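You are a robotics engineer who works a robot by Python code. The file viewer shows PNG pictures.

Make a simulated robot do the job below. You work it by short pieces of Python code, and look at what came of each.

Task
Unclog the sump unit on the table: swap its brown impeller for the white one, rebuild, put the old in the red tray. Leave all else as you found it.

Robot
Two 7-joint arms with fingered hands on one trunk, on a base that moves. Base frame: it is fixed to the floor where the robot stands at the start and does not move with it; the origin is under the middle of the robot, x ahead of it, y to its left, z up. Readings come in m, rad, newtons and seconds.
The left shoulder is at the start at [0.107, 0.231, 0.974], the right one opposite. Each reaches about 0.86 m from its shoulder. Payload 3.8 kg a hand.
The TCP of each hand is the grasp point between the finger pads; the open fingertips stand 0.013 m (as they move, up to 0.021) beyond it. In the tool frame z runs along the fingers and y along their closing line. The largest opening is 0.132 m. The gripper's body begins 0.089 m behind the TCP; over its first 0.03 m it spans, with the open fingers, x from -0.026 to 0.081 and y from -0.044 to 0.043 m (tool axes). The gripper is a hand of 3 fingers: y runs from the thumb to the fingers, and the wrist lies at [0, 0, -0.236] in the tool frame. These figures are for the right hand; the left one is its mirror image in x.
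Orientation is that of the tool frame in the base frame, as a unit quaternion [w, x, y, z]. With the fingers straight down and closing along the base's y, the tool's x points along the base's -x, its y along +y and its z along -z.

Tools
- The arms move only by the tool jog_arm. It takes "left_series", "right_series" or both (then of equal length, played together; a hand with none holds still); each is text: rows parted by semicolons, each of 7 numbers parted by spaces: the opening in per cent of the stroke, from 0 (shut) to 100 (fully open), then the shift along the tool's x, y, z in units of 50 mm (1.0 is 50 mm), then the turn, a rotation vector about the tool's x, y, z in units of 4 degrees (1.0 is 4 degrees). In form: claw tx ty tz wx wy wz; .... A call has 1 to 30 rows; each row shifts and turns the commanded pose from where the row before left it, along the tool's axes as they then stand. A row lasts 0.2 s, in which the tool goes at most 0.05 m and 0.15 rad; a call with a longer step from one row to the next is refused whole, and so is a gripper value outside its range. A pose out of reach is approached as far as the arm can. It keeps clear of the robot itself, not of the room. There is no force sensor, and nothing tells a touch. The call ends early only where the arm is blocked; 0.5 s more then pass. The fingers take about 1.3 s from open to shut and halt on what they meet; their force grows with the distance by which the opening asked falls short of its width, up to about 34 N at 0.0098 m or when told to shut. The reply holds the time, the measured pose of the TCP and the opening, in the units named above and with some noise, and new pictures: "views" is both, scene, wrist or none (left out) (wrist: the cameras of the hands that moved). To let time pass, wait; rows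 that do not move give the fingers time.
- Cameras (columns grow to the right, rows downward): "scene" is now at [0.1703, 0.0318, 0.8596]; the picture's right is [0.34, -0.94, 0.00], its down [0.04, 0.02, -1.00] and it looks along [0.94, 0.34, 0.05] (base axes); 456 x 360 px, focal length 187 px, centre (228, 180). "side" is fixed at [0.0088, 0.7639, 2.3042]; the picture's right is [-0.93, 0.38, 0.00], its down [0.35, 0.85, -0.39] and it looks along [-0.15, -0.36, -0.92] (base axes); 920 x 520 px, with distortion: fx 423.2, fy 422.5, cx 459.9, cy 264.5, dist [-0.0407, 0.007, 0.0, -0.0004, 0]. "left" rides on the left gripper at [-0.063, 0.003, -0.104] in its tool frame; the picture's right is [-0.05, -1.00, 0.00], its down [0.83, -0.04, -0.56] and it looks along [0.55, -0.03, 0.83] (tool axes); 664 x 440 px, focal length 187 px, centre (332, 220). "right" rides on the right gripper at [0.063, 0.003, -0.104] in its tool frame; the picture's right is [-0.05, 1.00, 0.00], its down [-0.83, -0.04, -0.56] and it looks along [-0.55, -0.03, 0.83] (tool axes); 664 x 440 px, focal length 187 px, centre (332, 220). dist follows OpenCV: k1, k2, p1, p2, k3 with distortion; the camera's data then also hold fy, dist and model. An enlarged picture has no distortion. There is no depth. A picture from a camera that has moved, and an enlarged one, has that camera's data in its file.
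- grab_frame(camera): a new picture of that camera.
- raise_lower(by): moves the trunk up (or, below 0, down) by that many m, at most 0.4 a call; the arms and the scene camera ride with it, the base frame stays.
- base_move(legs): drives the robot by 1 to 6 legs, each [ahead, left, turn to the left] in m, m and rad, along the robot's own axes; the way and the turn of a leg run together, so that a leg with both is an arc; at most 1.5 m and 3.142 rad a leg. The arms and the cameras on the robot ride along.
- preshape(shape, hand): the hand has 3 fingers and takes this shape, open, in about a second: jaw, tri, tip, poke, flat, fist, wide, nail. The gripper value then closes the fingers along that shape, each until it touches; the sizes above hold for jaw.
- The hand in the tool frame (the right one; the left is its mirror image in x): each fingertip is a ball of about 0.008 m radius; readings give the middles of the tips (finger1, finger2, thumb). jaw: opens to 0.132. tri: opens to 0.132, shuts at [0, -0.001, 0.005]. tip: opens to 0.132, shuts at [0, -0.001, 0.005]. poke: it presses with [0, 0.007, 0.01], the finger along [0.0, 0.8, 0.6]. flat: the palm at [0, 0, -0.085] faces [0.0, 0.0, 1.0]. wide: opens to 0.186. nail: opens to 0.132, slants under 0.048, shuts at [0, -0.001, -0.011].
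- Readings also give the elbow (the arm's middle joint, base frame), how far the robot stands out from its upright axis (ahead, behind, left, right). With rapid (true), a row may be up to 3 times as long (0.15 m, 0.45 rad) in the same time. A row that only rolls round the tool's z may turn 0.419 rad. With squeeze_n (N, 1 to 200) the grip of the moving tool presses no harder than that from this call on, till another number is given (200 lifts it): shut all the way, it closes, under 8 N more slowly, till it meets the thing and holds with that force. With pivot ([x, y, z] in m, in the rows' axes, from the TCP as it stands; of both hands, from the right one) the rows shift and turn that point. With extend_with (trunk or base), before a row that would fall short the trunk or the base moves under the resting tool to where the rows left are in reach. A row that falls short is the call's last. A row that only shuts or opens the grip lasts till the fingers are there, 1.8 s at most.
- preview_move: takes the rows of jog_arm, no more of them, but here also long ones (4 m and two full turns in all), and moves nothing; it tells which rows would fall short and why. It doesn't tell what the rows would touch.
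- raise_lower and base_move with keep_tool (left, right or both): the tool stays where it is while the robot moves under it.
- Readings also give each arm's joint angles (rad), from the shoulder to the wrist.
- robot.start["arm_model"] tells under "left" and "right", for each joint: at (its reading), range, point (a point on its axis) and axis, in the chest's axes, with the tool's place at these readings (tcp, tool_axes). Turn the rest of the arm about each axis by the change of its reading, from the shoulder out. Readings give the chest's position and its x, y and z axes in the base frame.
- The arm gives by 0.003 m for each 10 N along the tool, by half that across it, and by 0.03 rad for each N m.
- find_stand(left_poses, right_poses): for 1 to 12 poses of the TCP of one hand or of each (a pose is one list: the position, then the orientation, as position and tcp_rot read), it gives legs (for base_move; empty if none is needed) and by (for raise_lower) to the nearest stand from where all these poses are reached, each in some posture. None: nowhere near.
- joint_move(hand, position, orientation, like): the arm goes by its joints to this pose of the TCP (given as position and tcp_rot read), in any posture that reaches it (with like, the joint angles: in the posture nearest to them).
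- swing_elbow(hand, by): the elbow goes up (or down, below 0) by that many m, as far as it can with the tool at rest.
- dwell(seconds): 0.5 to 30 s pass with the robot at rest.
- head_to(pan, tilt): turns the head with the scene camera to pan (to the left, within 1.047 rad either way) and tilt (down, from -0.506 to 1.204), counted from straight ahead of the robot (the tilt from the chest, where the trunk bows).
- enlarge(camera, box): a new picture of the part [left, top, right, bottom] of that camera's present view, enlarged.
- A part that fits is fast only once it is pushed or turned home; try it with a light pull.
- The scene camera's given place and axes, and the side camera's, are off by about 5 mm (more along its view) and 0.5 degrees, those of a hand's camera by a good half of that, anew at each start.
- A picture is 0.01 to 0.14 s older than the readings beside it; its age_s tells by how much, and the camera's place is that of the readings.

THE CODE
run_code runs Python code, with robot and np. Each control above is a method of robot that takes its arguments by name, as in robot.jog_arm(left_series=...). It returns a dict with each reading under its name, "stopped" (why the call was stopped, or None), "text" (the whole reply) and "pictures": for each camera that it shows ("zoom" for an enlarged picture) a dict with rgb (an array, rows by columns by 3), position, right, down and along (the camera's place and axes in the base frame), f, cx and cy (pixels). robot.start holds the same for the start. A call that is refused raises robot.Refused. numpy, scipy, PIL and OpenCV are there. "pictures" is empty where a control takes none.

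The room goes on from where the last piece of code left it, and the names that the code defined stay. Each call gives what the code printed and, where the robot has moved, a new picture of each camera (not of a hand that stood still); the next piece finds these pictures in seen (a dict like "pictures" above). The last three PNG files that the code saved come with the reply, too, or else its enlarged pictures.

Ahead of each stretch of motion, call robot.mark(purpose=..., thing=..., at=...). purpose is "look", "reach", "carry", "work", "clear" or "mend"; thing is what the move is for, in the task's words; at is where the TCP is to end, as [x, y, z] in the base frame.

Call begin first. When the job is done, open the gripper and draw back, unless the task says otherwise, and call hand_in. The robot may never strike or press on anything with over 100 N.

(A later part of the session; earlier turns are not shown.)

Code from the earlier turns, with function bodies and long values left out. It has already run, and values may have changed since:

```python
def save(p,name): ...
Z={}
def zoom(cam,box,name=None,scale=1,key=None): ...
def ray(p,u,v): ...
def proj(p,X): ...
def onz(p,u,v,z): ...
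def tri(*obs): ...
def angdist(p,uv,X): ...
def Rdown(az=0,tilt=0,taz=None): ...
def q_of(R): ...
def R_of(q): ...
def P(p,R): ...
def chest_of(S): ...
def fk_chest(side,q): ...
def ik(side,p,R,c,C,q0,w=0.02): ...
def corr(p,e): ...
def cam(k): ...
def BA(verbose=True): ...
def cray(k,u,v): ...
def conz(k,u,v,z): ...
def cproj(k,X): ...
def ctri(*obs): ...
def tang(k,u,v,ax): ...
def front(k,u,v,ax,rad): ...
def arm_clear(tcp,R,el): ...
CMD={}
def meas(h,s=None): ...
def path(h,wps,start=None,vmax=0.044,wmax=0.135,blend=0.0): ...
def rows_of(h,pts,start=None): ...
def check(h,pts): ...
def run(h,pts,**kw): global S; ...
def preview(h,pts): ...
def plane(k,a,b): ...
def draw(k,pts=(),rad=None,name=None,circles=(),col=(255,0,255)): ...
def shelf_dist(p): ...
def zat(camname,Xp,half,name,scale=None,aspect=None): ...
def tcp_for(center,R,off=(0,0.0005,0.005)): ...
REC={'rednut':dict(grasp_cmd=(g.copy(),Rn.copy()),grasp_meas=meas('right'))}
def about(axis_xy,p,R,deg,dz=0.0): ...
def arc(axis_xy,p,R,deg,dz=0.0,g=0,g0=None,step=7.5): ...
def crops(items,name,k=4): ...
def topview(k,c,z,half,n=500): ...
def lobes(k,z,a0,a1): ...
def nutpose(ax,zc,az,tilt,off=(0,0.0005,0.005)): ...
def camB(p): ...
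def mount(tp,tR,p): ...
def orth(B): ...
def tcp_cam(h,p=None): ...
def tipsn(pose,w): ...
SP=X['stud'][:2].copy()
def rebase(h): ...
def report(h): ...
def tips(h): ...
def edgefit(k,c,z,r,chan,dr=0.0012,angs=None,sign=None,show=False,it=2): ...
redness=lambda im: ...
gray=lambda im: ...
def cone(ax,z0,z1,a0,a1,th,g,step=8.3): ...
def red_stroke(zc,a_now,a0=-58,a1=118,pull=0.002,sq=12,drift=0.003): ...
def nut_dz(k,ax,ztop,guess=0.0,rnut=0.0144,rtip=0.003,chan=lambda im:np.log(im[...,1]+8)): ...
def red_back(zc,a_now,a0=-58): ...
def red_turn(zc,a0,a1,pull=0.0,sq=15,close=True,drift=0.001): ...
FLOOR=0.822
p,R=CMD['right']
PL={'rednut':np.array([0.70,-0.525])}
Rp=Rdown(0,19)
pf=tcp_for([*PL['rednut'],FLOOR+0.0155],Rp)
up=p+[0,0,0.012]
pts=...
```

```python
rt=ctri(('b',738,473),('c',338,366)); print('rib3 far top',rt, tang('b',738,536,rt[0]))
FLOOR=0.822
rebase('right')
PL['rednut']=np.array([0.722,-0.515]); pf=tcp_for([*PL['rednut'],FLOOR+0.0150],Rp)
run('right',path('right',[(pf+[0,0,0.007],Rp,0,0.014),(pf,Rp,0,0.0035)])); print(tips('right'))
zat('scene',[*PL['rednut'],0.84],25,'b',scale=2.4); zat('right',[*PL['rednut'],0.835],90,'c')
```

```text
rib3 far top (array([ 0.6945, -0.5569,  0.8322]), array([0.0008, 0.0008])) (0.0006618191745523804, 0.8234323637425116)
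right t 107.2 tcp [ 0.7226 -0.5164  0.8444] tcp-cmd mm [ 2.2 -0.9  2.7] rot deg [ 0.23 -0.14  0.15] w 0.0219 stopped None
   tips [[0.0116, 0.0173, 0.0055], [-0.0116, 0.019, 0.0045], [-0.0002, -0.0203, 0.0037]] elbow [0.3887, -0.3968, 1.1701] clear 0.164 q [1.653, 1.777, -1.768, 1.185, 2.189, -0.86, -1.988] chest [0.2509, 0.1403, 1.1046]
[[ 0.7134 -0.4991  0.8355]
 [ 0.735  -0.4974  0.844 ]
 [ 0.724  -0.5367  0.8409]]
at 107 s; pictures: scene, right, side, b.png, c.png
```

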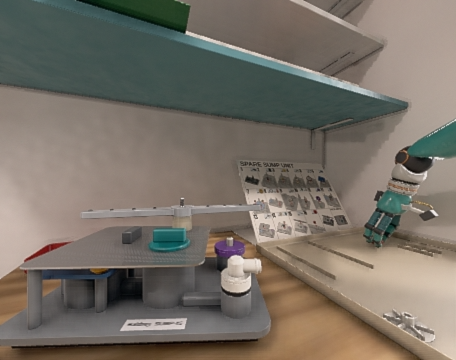

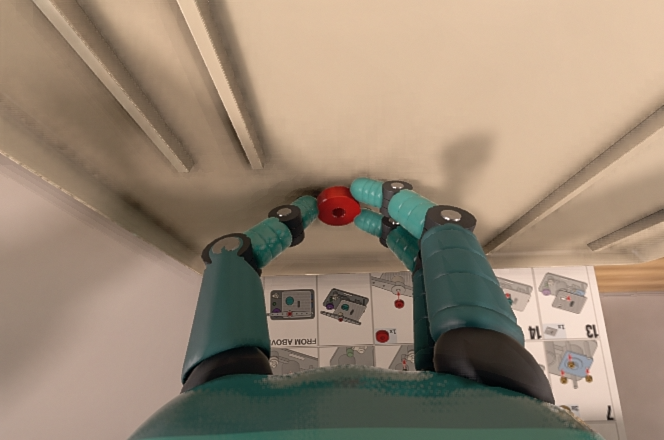

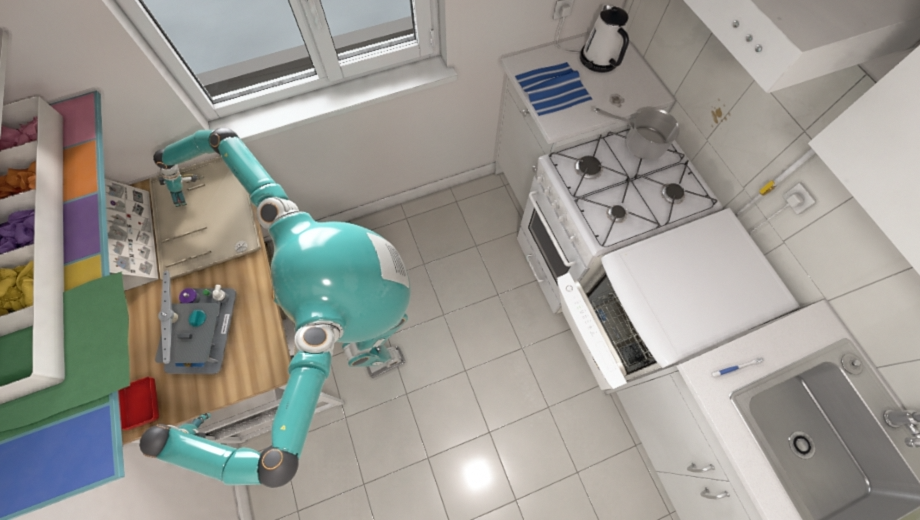

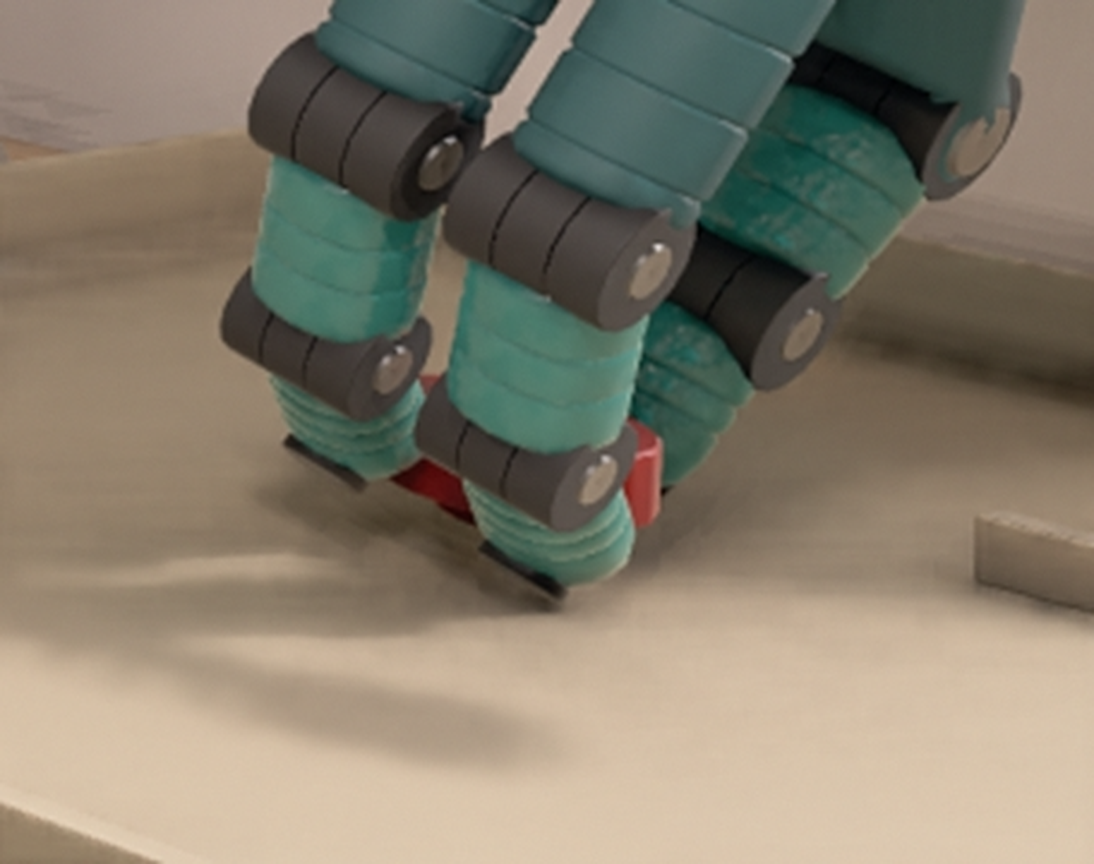

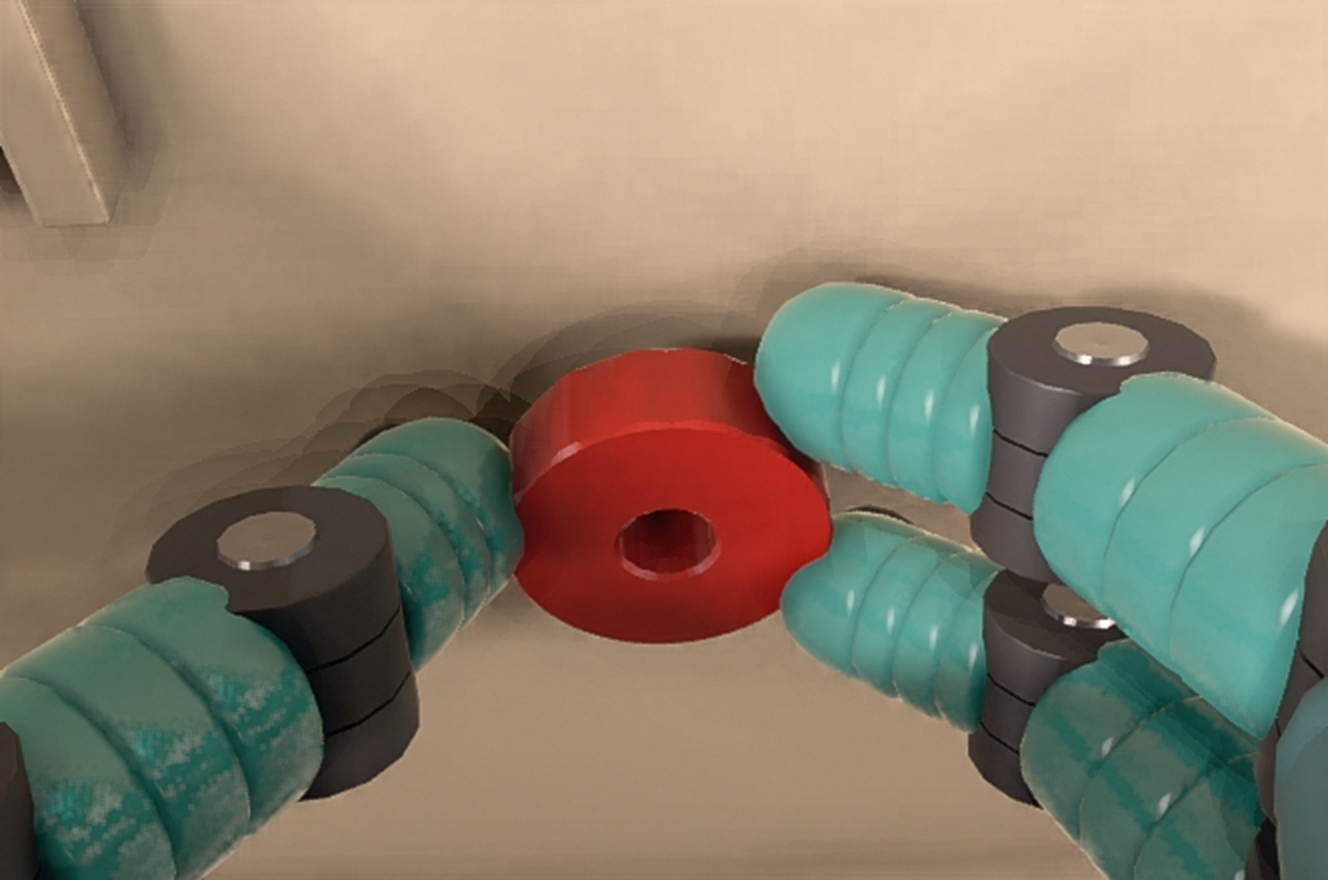

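```python
FLOOR=0.8235
p,R=CMD['right']
robot.mark(purpose='clear',thing='red nut of the sump unit',at=(p+[0,0.01,0.045]).tolist())
run('right',[(p+[0,0,0.0025],R,17),(p+[0,0,0.003],R,22),(p+[0,0,0.003],R,28),(p+[0,0,0.015],R,32),(p+[0,0.015,0.045],Rdown(6,20),38)])
zat('right',[*PL['rednut'],0.835],70,'rn0')
zoom('side',[125,265,215,370],'a',1.4); zoom('scene',[70,185,280,235],'b',3)
```

```text
right t 109.3 tcp [ 0.7204 -0.4989  0.8872] tcp-cmd mm [0.1 1.6 0.4] rot deg [ 0.16 -0.08 -0.09] w 0.0496 stopped None
   tips [[0.0117, 0.0324, 0.0064], [-0.0124, 0.033, 0.0051], [-0.0001, -0.0342, 0.0037]] elbow [0.3725, -0.4033, 1.1834] clear 0.130 q [1.714, 1.847, -1.696, 1.253, 2.133, -0.96, -2.03] chest [0.251, 0.1402, 1.1046]
at 109 s; pictures: scene, right, side, rn0.png, a.png, b.png
```

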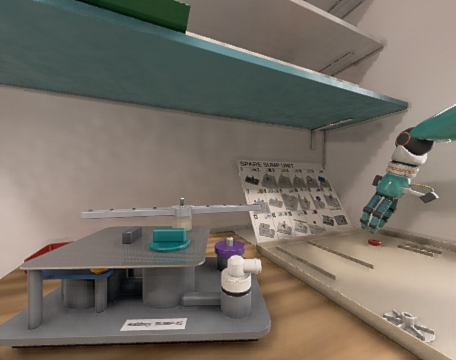

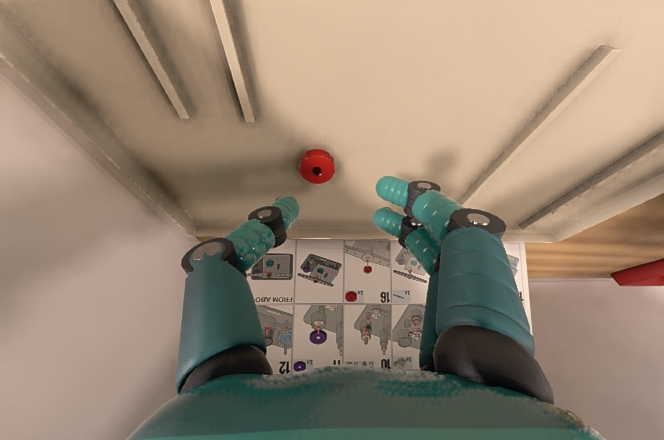

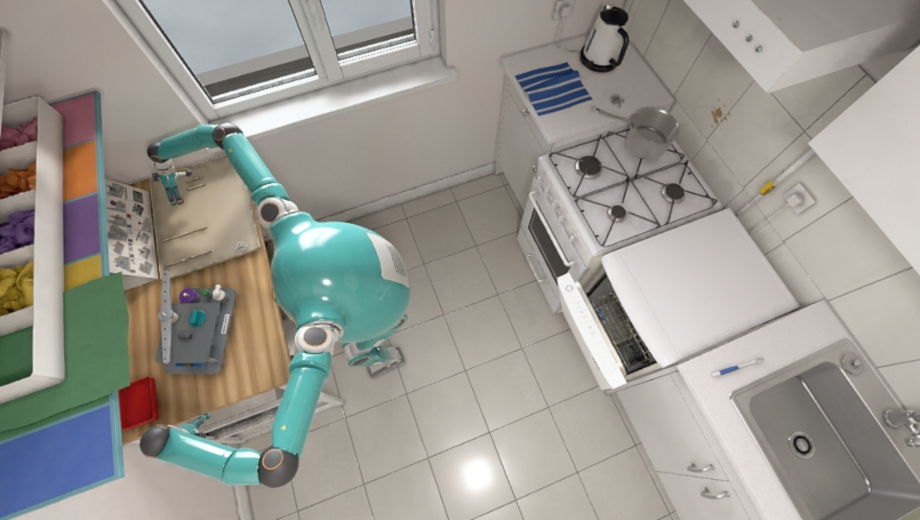

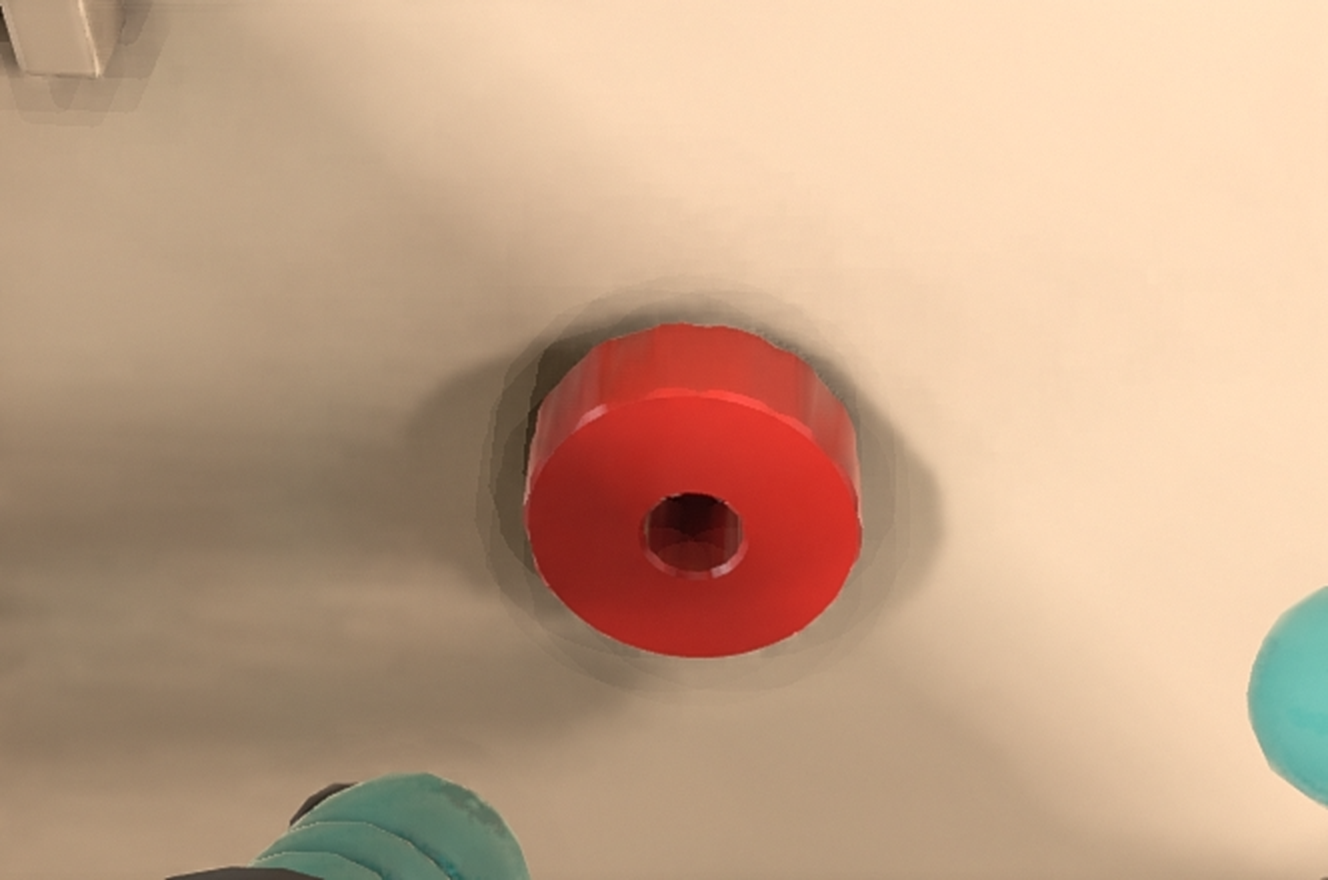

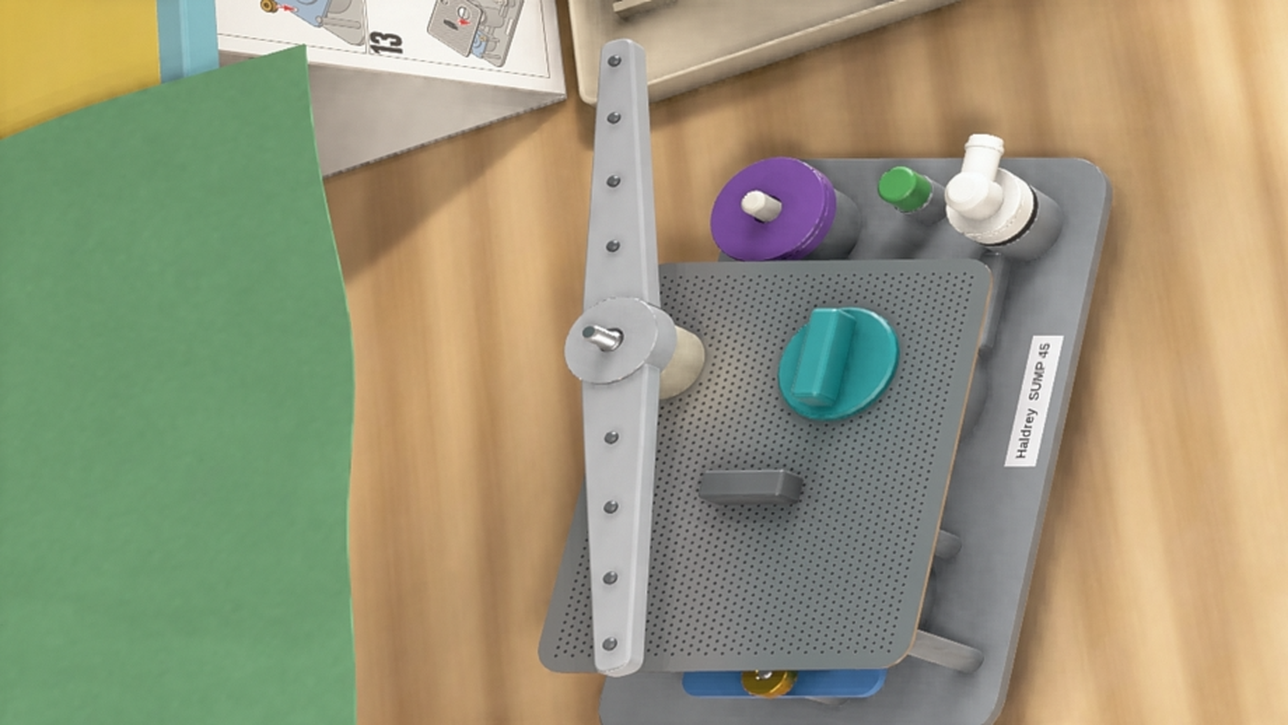

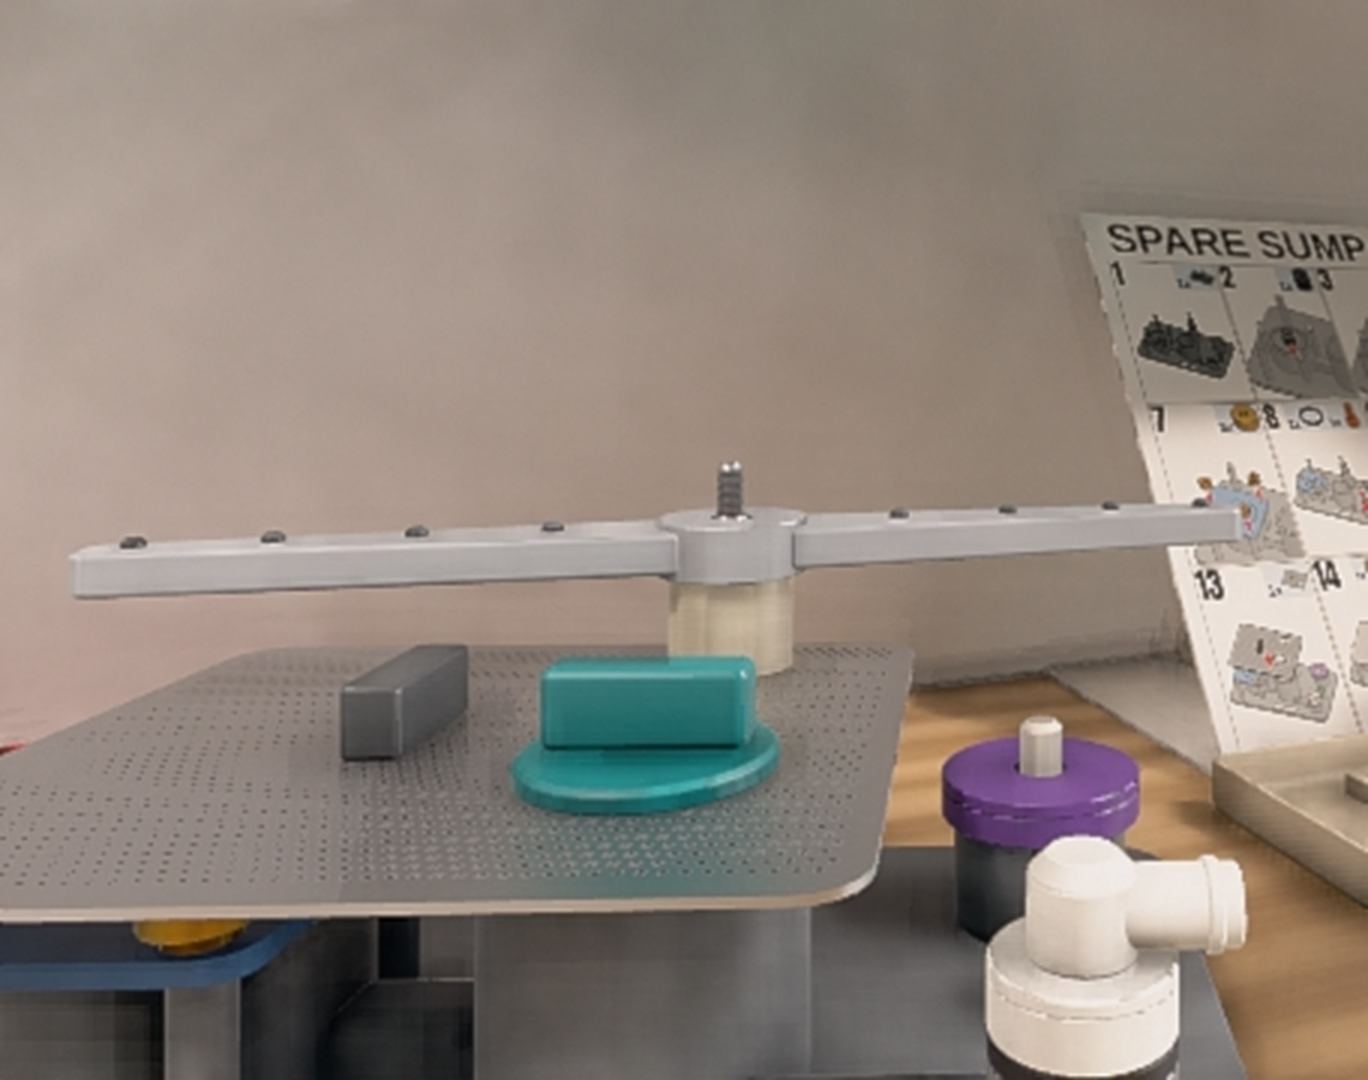

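```python
PL['rednut']=conz('rn0',694,535,FLOOR+0.0145)[:2]; print('red nut at',PL['rednut'])
a=conz('a',614,61,0.962);b=conz('a',610,644,0.962); AZA=np.degrees(np.arctan2(*(b-a)[[1,0]])); print(a,b,AZA,ctri(('a',588,331),('b',730,463)))
rebase('right')
u=np.array([np.cos(np.radians(AZA)),np.sin(np.radians(AZA))])
def PP(xy,zc,az,th,g,*rest): return (*nutpose(xy,zc,az,th),g,*rest)
ga=nutpose(SP,0.9535,AZA,19)
robot.mark(purpose='reach',thing='spray arm of the sump unit',at=ga[0].tolist())
pts=path('right',[PP([0.735,-0.36],0.95,30,25,45),PP(SP-0.21*u,0.984,62,29,52),PP(SP-0.08*u,0.984,AZA,29,55),PP(SP-0.015*u,0.975,AZA,24,52),PP(SP,0.965,AZA,19,48,0.012)])
check('right',pts); run('right',pts); print(tips('right'))
zat('right',[*SP,0.96],110,'c'); draw('c',tips('right'),0.008,circles=[([*SP,0.9615],0.022)])
```

```text
red nut at [ 0.7297 -0.5127]
[ 0.755  -0.1196  0.962 ] [0.7928 0.1819 0.962 ] 82.85057115670938 (array([0.7748, 0.0312, 0.9783]), array([0.0003, 0.0003]))
rows 16 shelf clearance 0.017 at row 13 ik err 0.0000 q [ 2.11  1.13 -1.52  1.59  2.02 -1.23 -2.15] elbow [ 0.56  -0.264  1.203]
right t 112.9 tcp [0.773  0.028  0.9722] tcp-cmd mm [-1.6 -1.9  2.5] rot deg [-0.06 -0.12  0.29] w 0.0632 stopped None
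   tips [[0.0115, 0.0398, 0.0049], [-0.0121, 0.0401, 0.0063], [-0.0003, -0.0405, 0.0042]] elbow [0.5589, -0.2624, 1.2091] clear 0.015 q [2.11, 1.129, -1.532, 1.595, 2.032, -1.22, -2.159] chest [0.2506, 0.1396, 1.1068]
[[0.7324 0.0235 0.9637]
 [0.7348 0.0462 0.9701]
 [0.8134 0.0248 0.9684]]
at 113 s; pictures: scene, right, side, c.png
```

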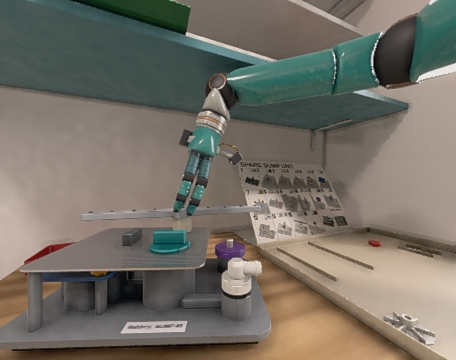

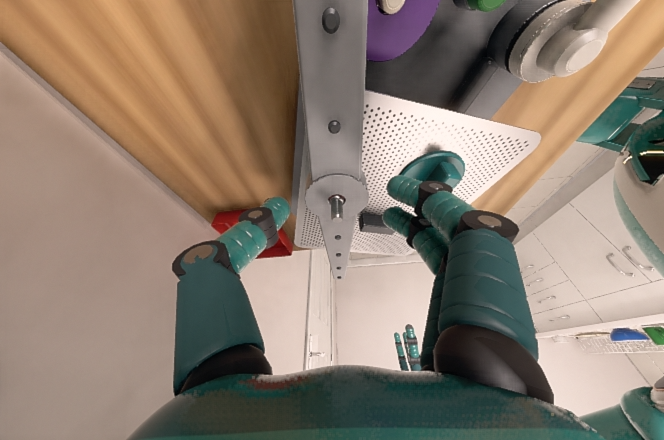

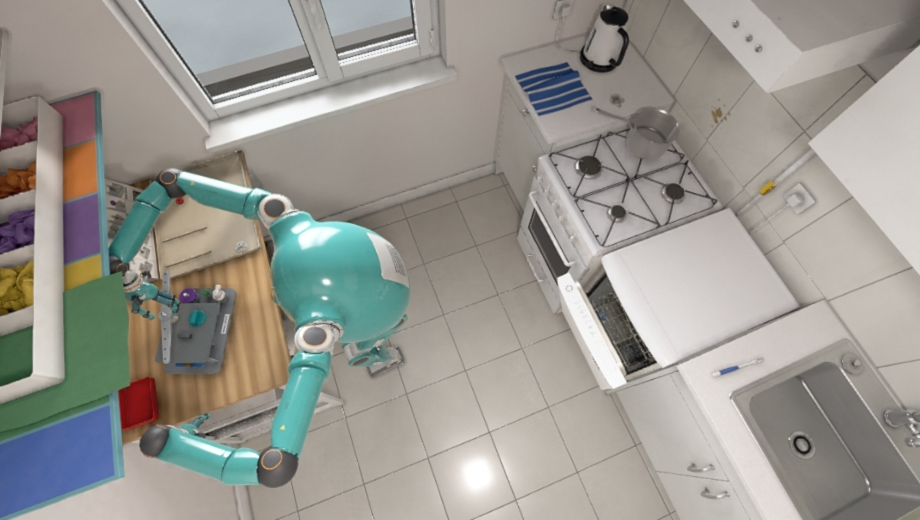

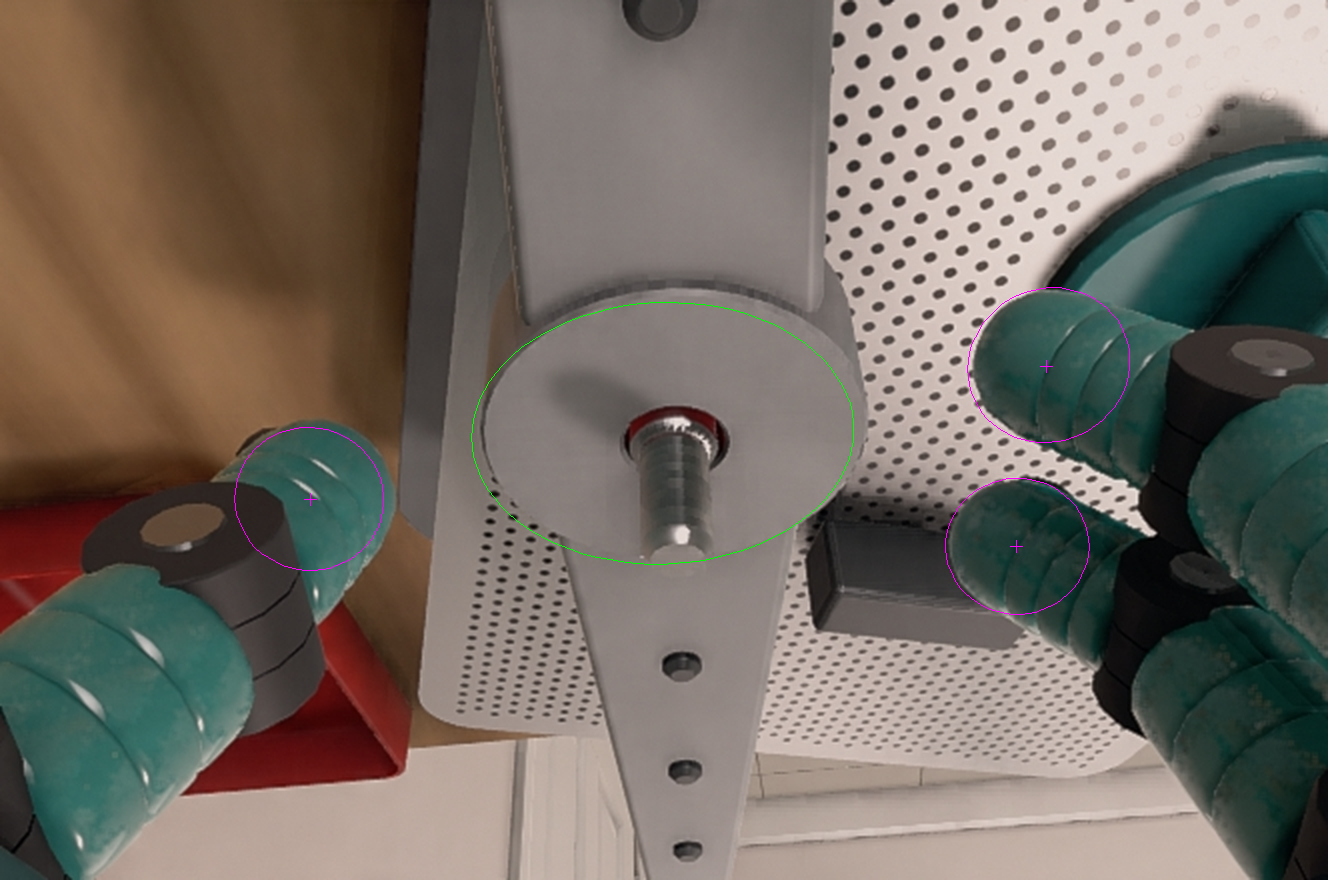

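```python
hc=conz('c',675,427,0.9615)[:2]; print(hc)
rebase('right')
p,R=nutpose(hc,0.9535,AZA,19,off=(0,0.0008,0.005))
run('right',path('right',[(p+[0,0,0.005],R,42,0.01),(p,R,40,0.005)])+[(p,R,0)],squeeze_n=18); print(tips('right'))
REC['arm']=dict(grasp=tcp_cam('right'),az=AZA)
zat('right',[*SP,0.955],110,'arm_g')
pa=nutpose([0.655,-0.455],FLOOR+0.008,0,19)
robot.mark(purpose='carry',thing='spray arm of the sump unit',at=pa[0].tolist())
pts=[]
for az,dz in zip([80,73,65,57,49,41,33,25,18,15,15],[0.002,0.004,0.007,0.010,0.013,0.017,0.021,0.026,0.031,0.036,0.039]):
    pts.append((*about(hc,p,R,az-AZA,dz),0))
check('right',pts); run('right',pts)
zat('scene',[*SP,0.975],60,'b'); zat('right',[*SP,0.98],110,'c')
```

```text
[0.7723 0.0279]
right t 114.7 tcp [0.775  0.0258 0.9583] tcp-cmd mm [ 2.1 -0.4  0. ] rot deg [-0.05 -0.29 -0.09] w 0.038 stopped None
   tips [[0.0117, 0.0258, 0.0051], [-0.0119, 0.0279, 0.0061], [0.0002, -0.028, 0.0044]] elbow [0.5605, -0.2693, 1.1976] clear 0.028 q [2.082, 1.131, -1.536, 1.607, 2.011, -1.194, -2.152] chest [0.2505, 0.1392, 1.1068]
[[0.7483 0.0197 0.9495]
 [0.749  0.0424 0.9562]
 [0.803  0.0235 0.9542]]
rows 11 shelf clearance 0.014 at row 10 ik err 0.0002 q [ 2.36  1.11 -1.72  1.84  1.72 -1.18 -0.63] elbow [ 0.544 -0.247  1.263]
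right t 117.2 tcp [0.7724 0.0281 0.9968] tcp-cmd mm [ 1.4  1.4 -0.4] rot deg [ 0.01 -0.21 -0.07] w 0.0358 stopped None
   tips [[0.0122, 0.0245, 0.0049], [-0.0124, 0.0268, 0.0051], [-0.0004, -0.026, 0.0045]] elbow [0.5444, -0.2456, 1.2657] clear 0.014 q [2.384, 1.115, -1.749, 1.831, 1.733, -1.164, -0.639] chest [0.25, 0.141, 1.1042]
at 117 s; pictures: scene, right, side, arm_g.png, b.png, c.png
```

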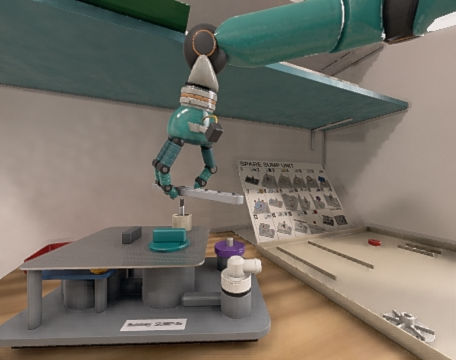

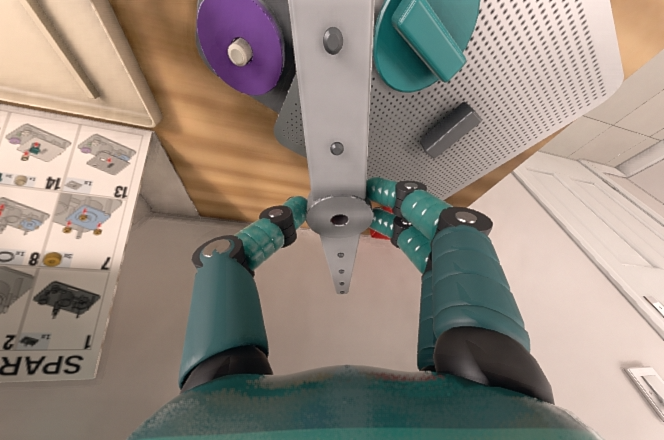

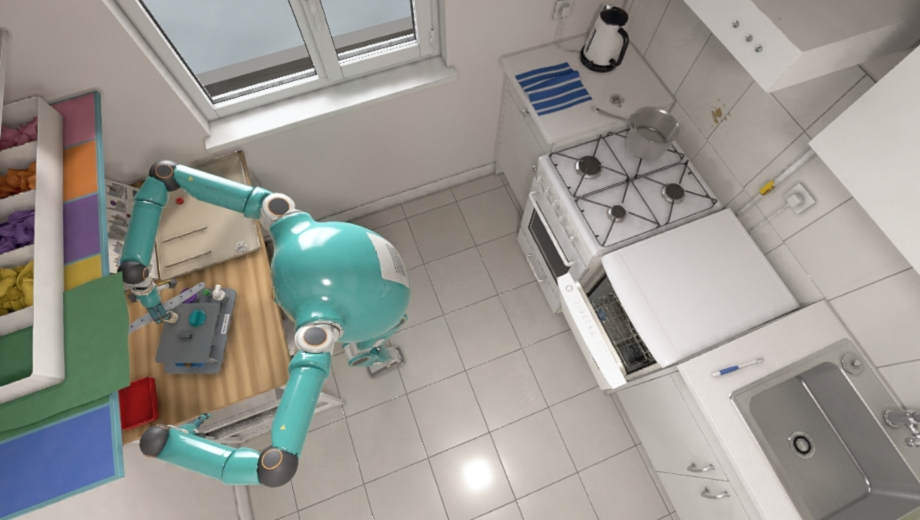

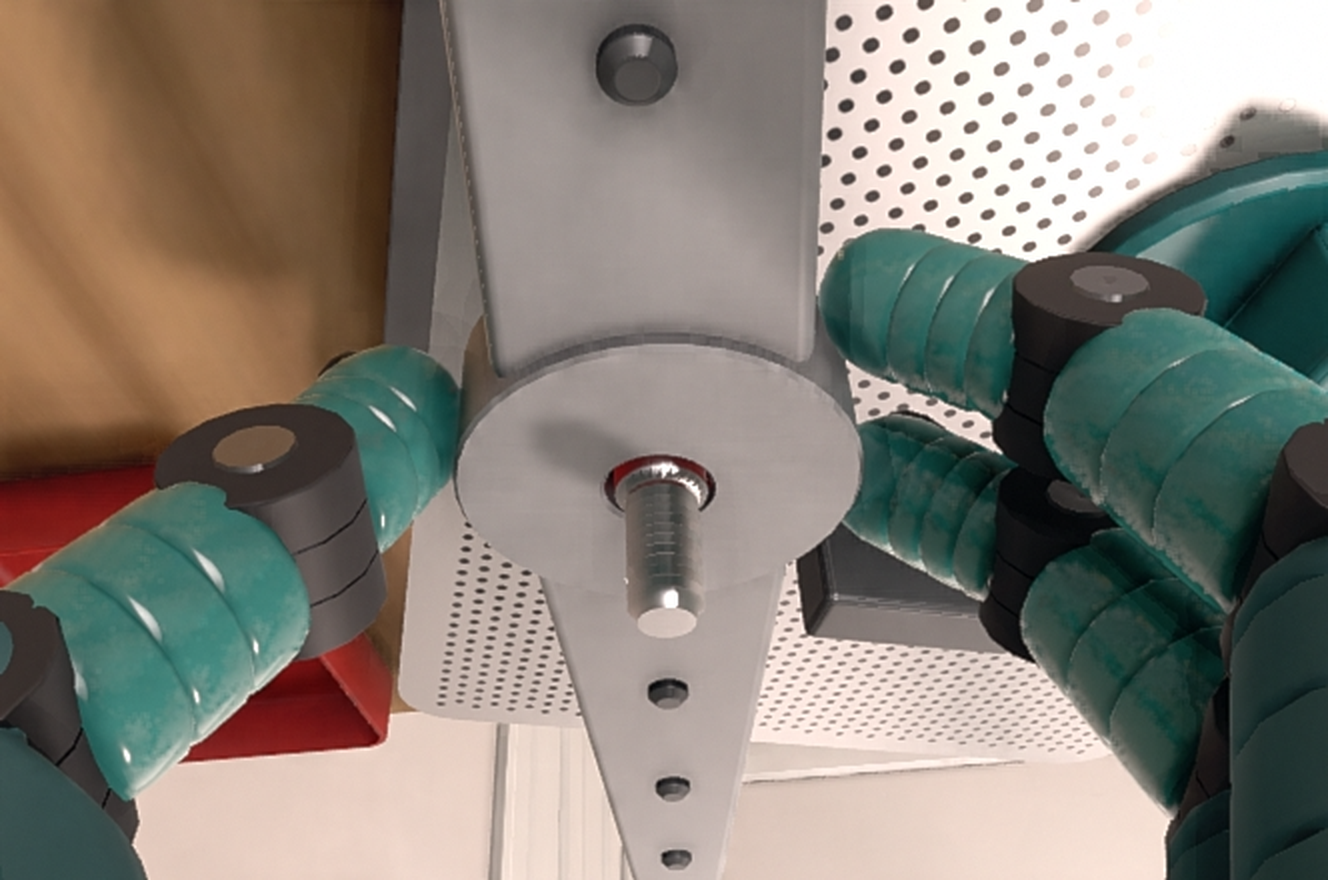

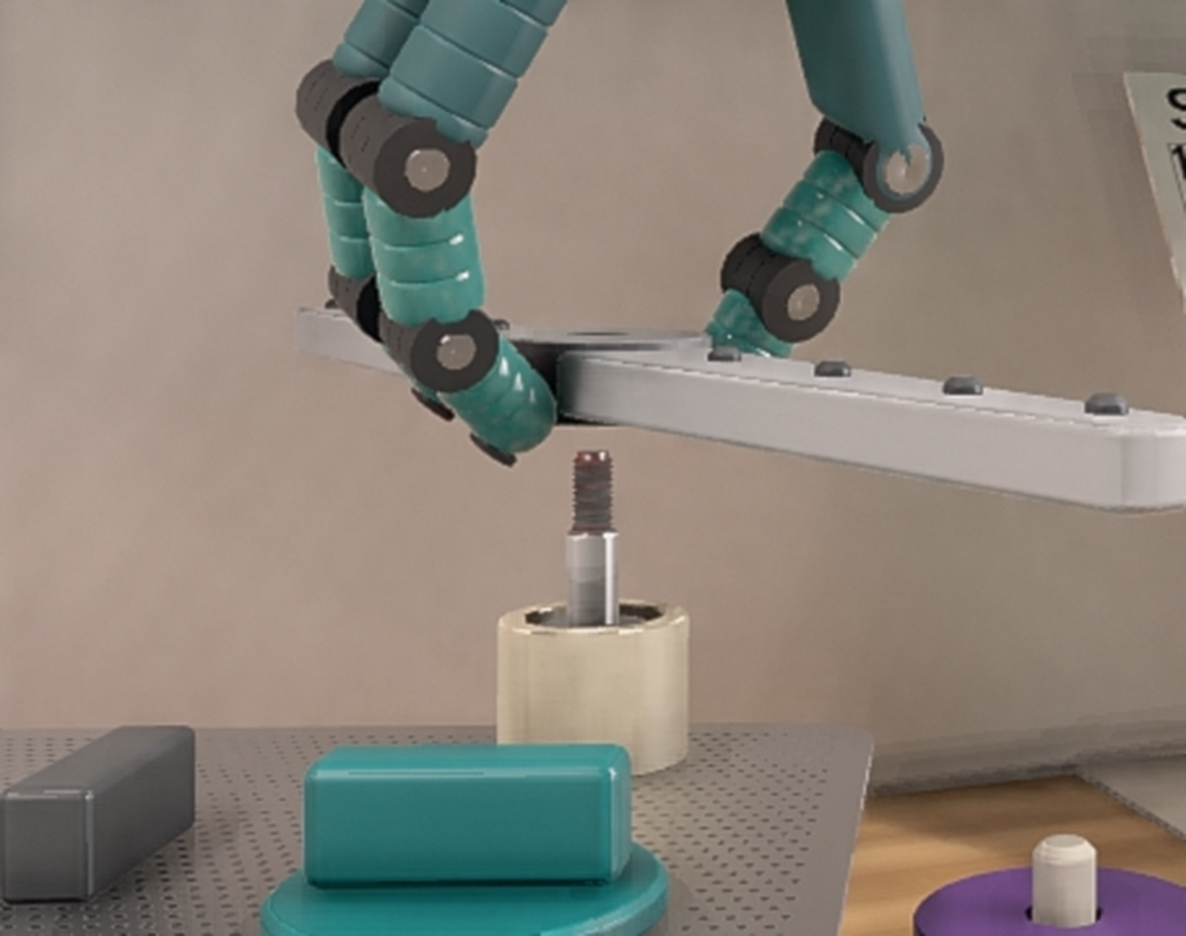

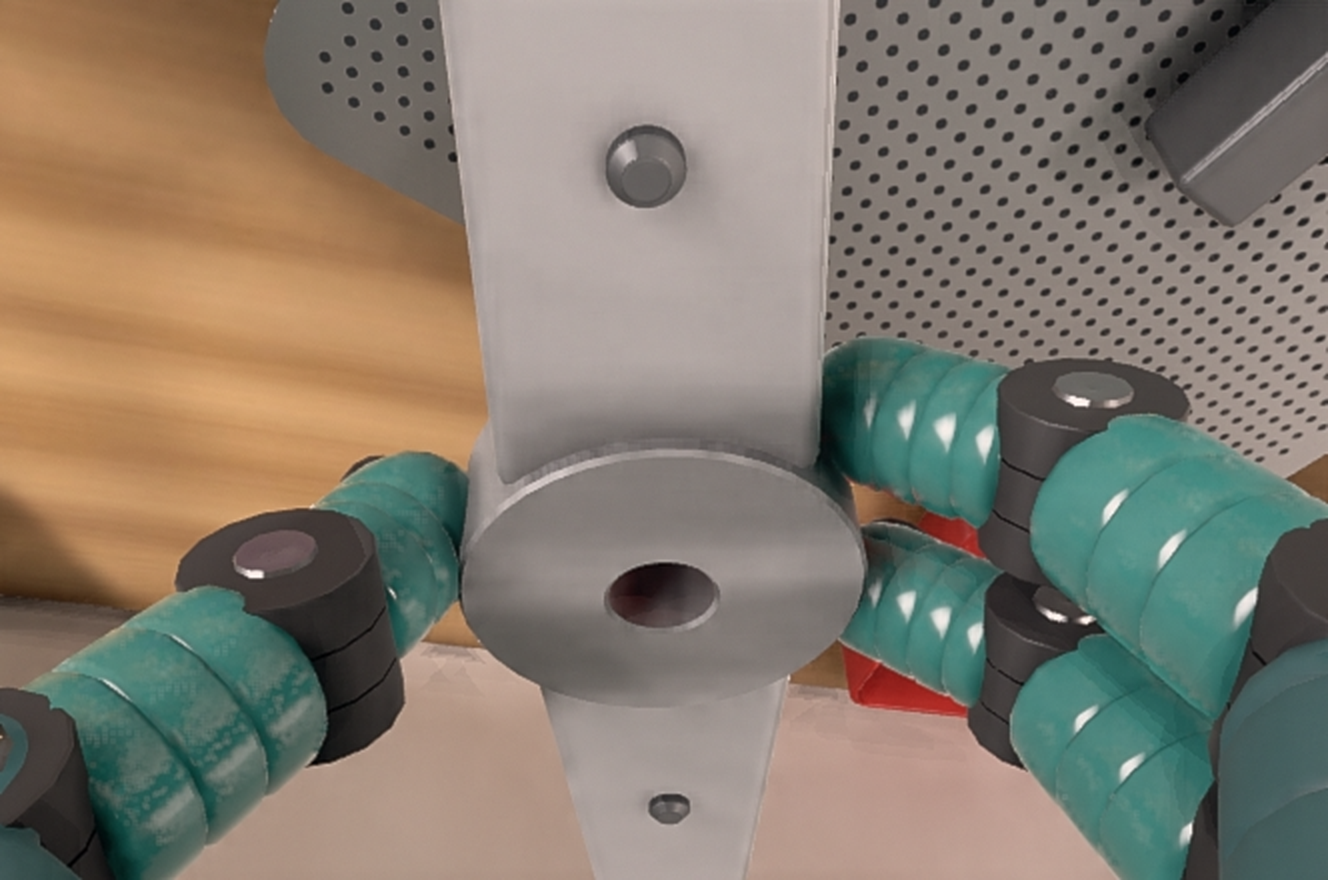

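```python
n1=ctri(('b',724,351),('c',647,179)); n2=ctri(('b',503,324),('c',669,813)); print(n1,n2)
d=n2[0]-n1[0]; print('arm slope deg',np.degrees(np.arcsin(d[2]/np.linalg.norm(d))),'az',np.degrees(np.arctan2(d[1],d[0])))
PL['arm']=np.array([0.652,-0.452])
p,R=CMD['right']
pts=path('right',[(p+[-0.03,-0.02,0.002],R,0,0.018),PP([0.68,-0.10],0.995,7,19,0),PP([0.655,-0.25],0.965,1,18,0),PP(PL['arm']+[0,0.03],0.89,0,16,0),PP(PL['arm'],0.853,0,15,0,0.025)])
check('right',pts); run('right',pts); print(tips('right'))
zoom('scene',[310,210,456,320],'b',3); zoom('right',[150,0,520,300],'c',2)
```

```text
(array([0.7284, 0.0176, 0.9996]), array([0.0003, 0.0003])) (array([0.8234, 0.043 , 1.0027]), array([0.0013, 0.0013]))
arm slope deg 1.781399143241149 az 14.91938208433596
rows 17 shelf clearance 0.018 at row 0 ik err 0.0002 q [ 2.22  2.04 -2.19  1.64  1.81 -0.96 -1.63] elbow [ 0.31  -0.409  1.183]
right t 121.0 tcp [ 0.6519 -0.4515  0.8575] tcp-cmd mm [ 1.2  1.  -0.3] rot deg [-0.09  0.38  0.03] w 0.0357 stopped None
   tips [[0.0127, 0.0247, 0.0046], [-0.0124, 0.0268, 0.0051], [-0.0004, -0.026, 0.0045]] elbow [0.3116, -0.4092, 1.1868] clear 0.178 q [2.135, 2.032, -2.11, 1.649, 1.822, -0.948, -1.63] chest [0.2514, 0.139, 1.1037]
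[[ 0.6407 -0.4268  0.8498]
 [ 0.6651 -0.4247  0.8556]
 [ 0.6534 -0.4775  0.8533]]
at 121 s; pictures: scene, right, side, b.png, c.png
```

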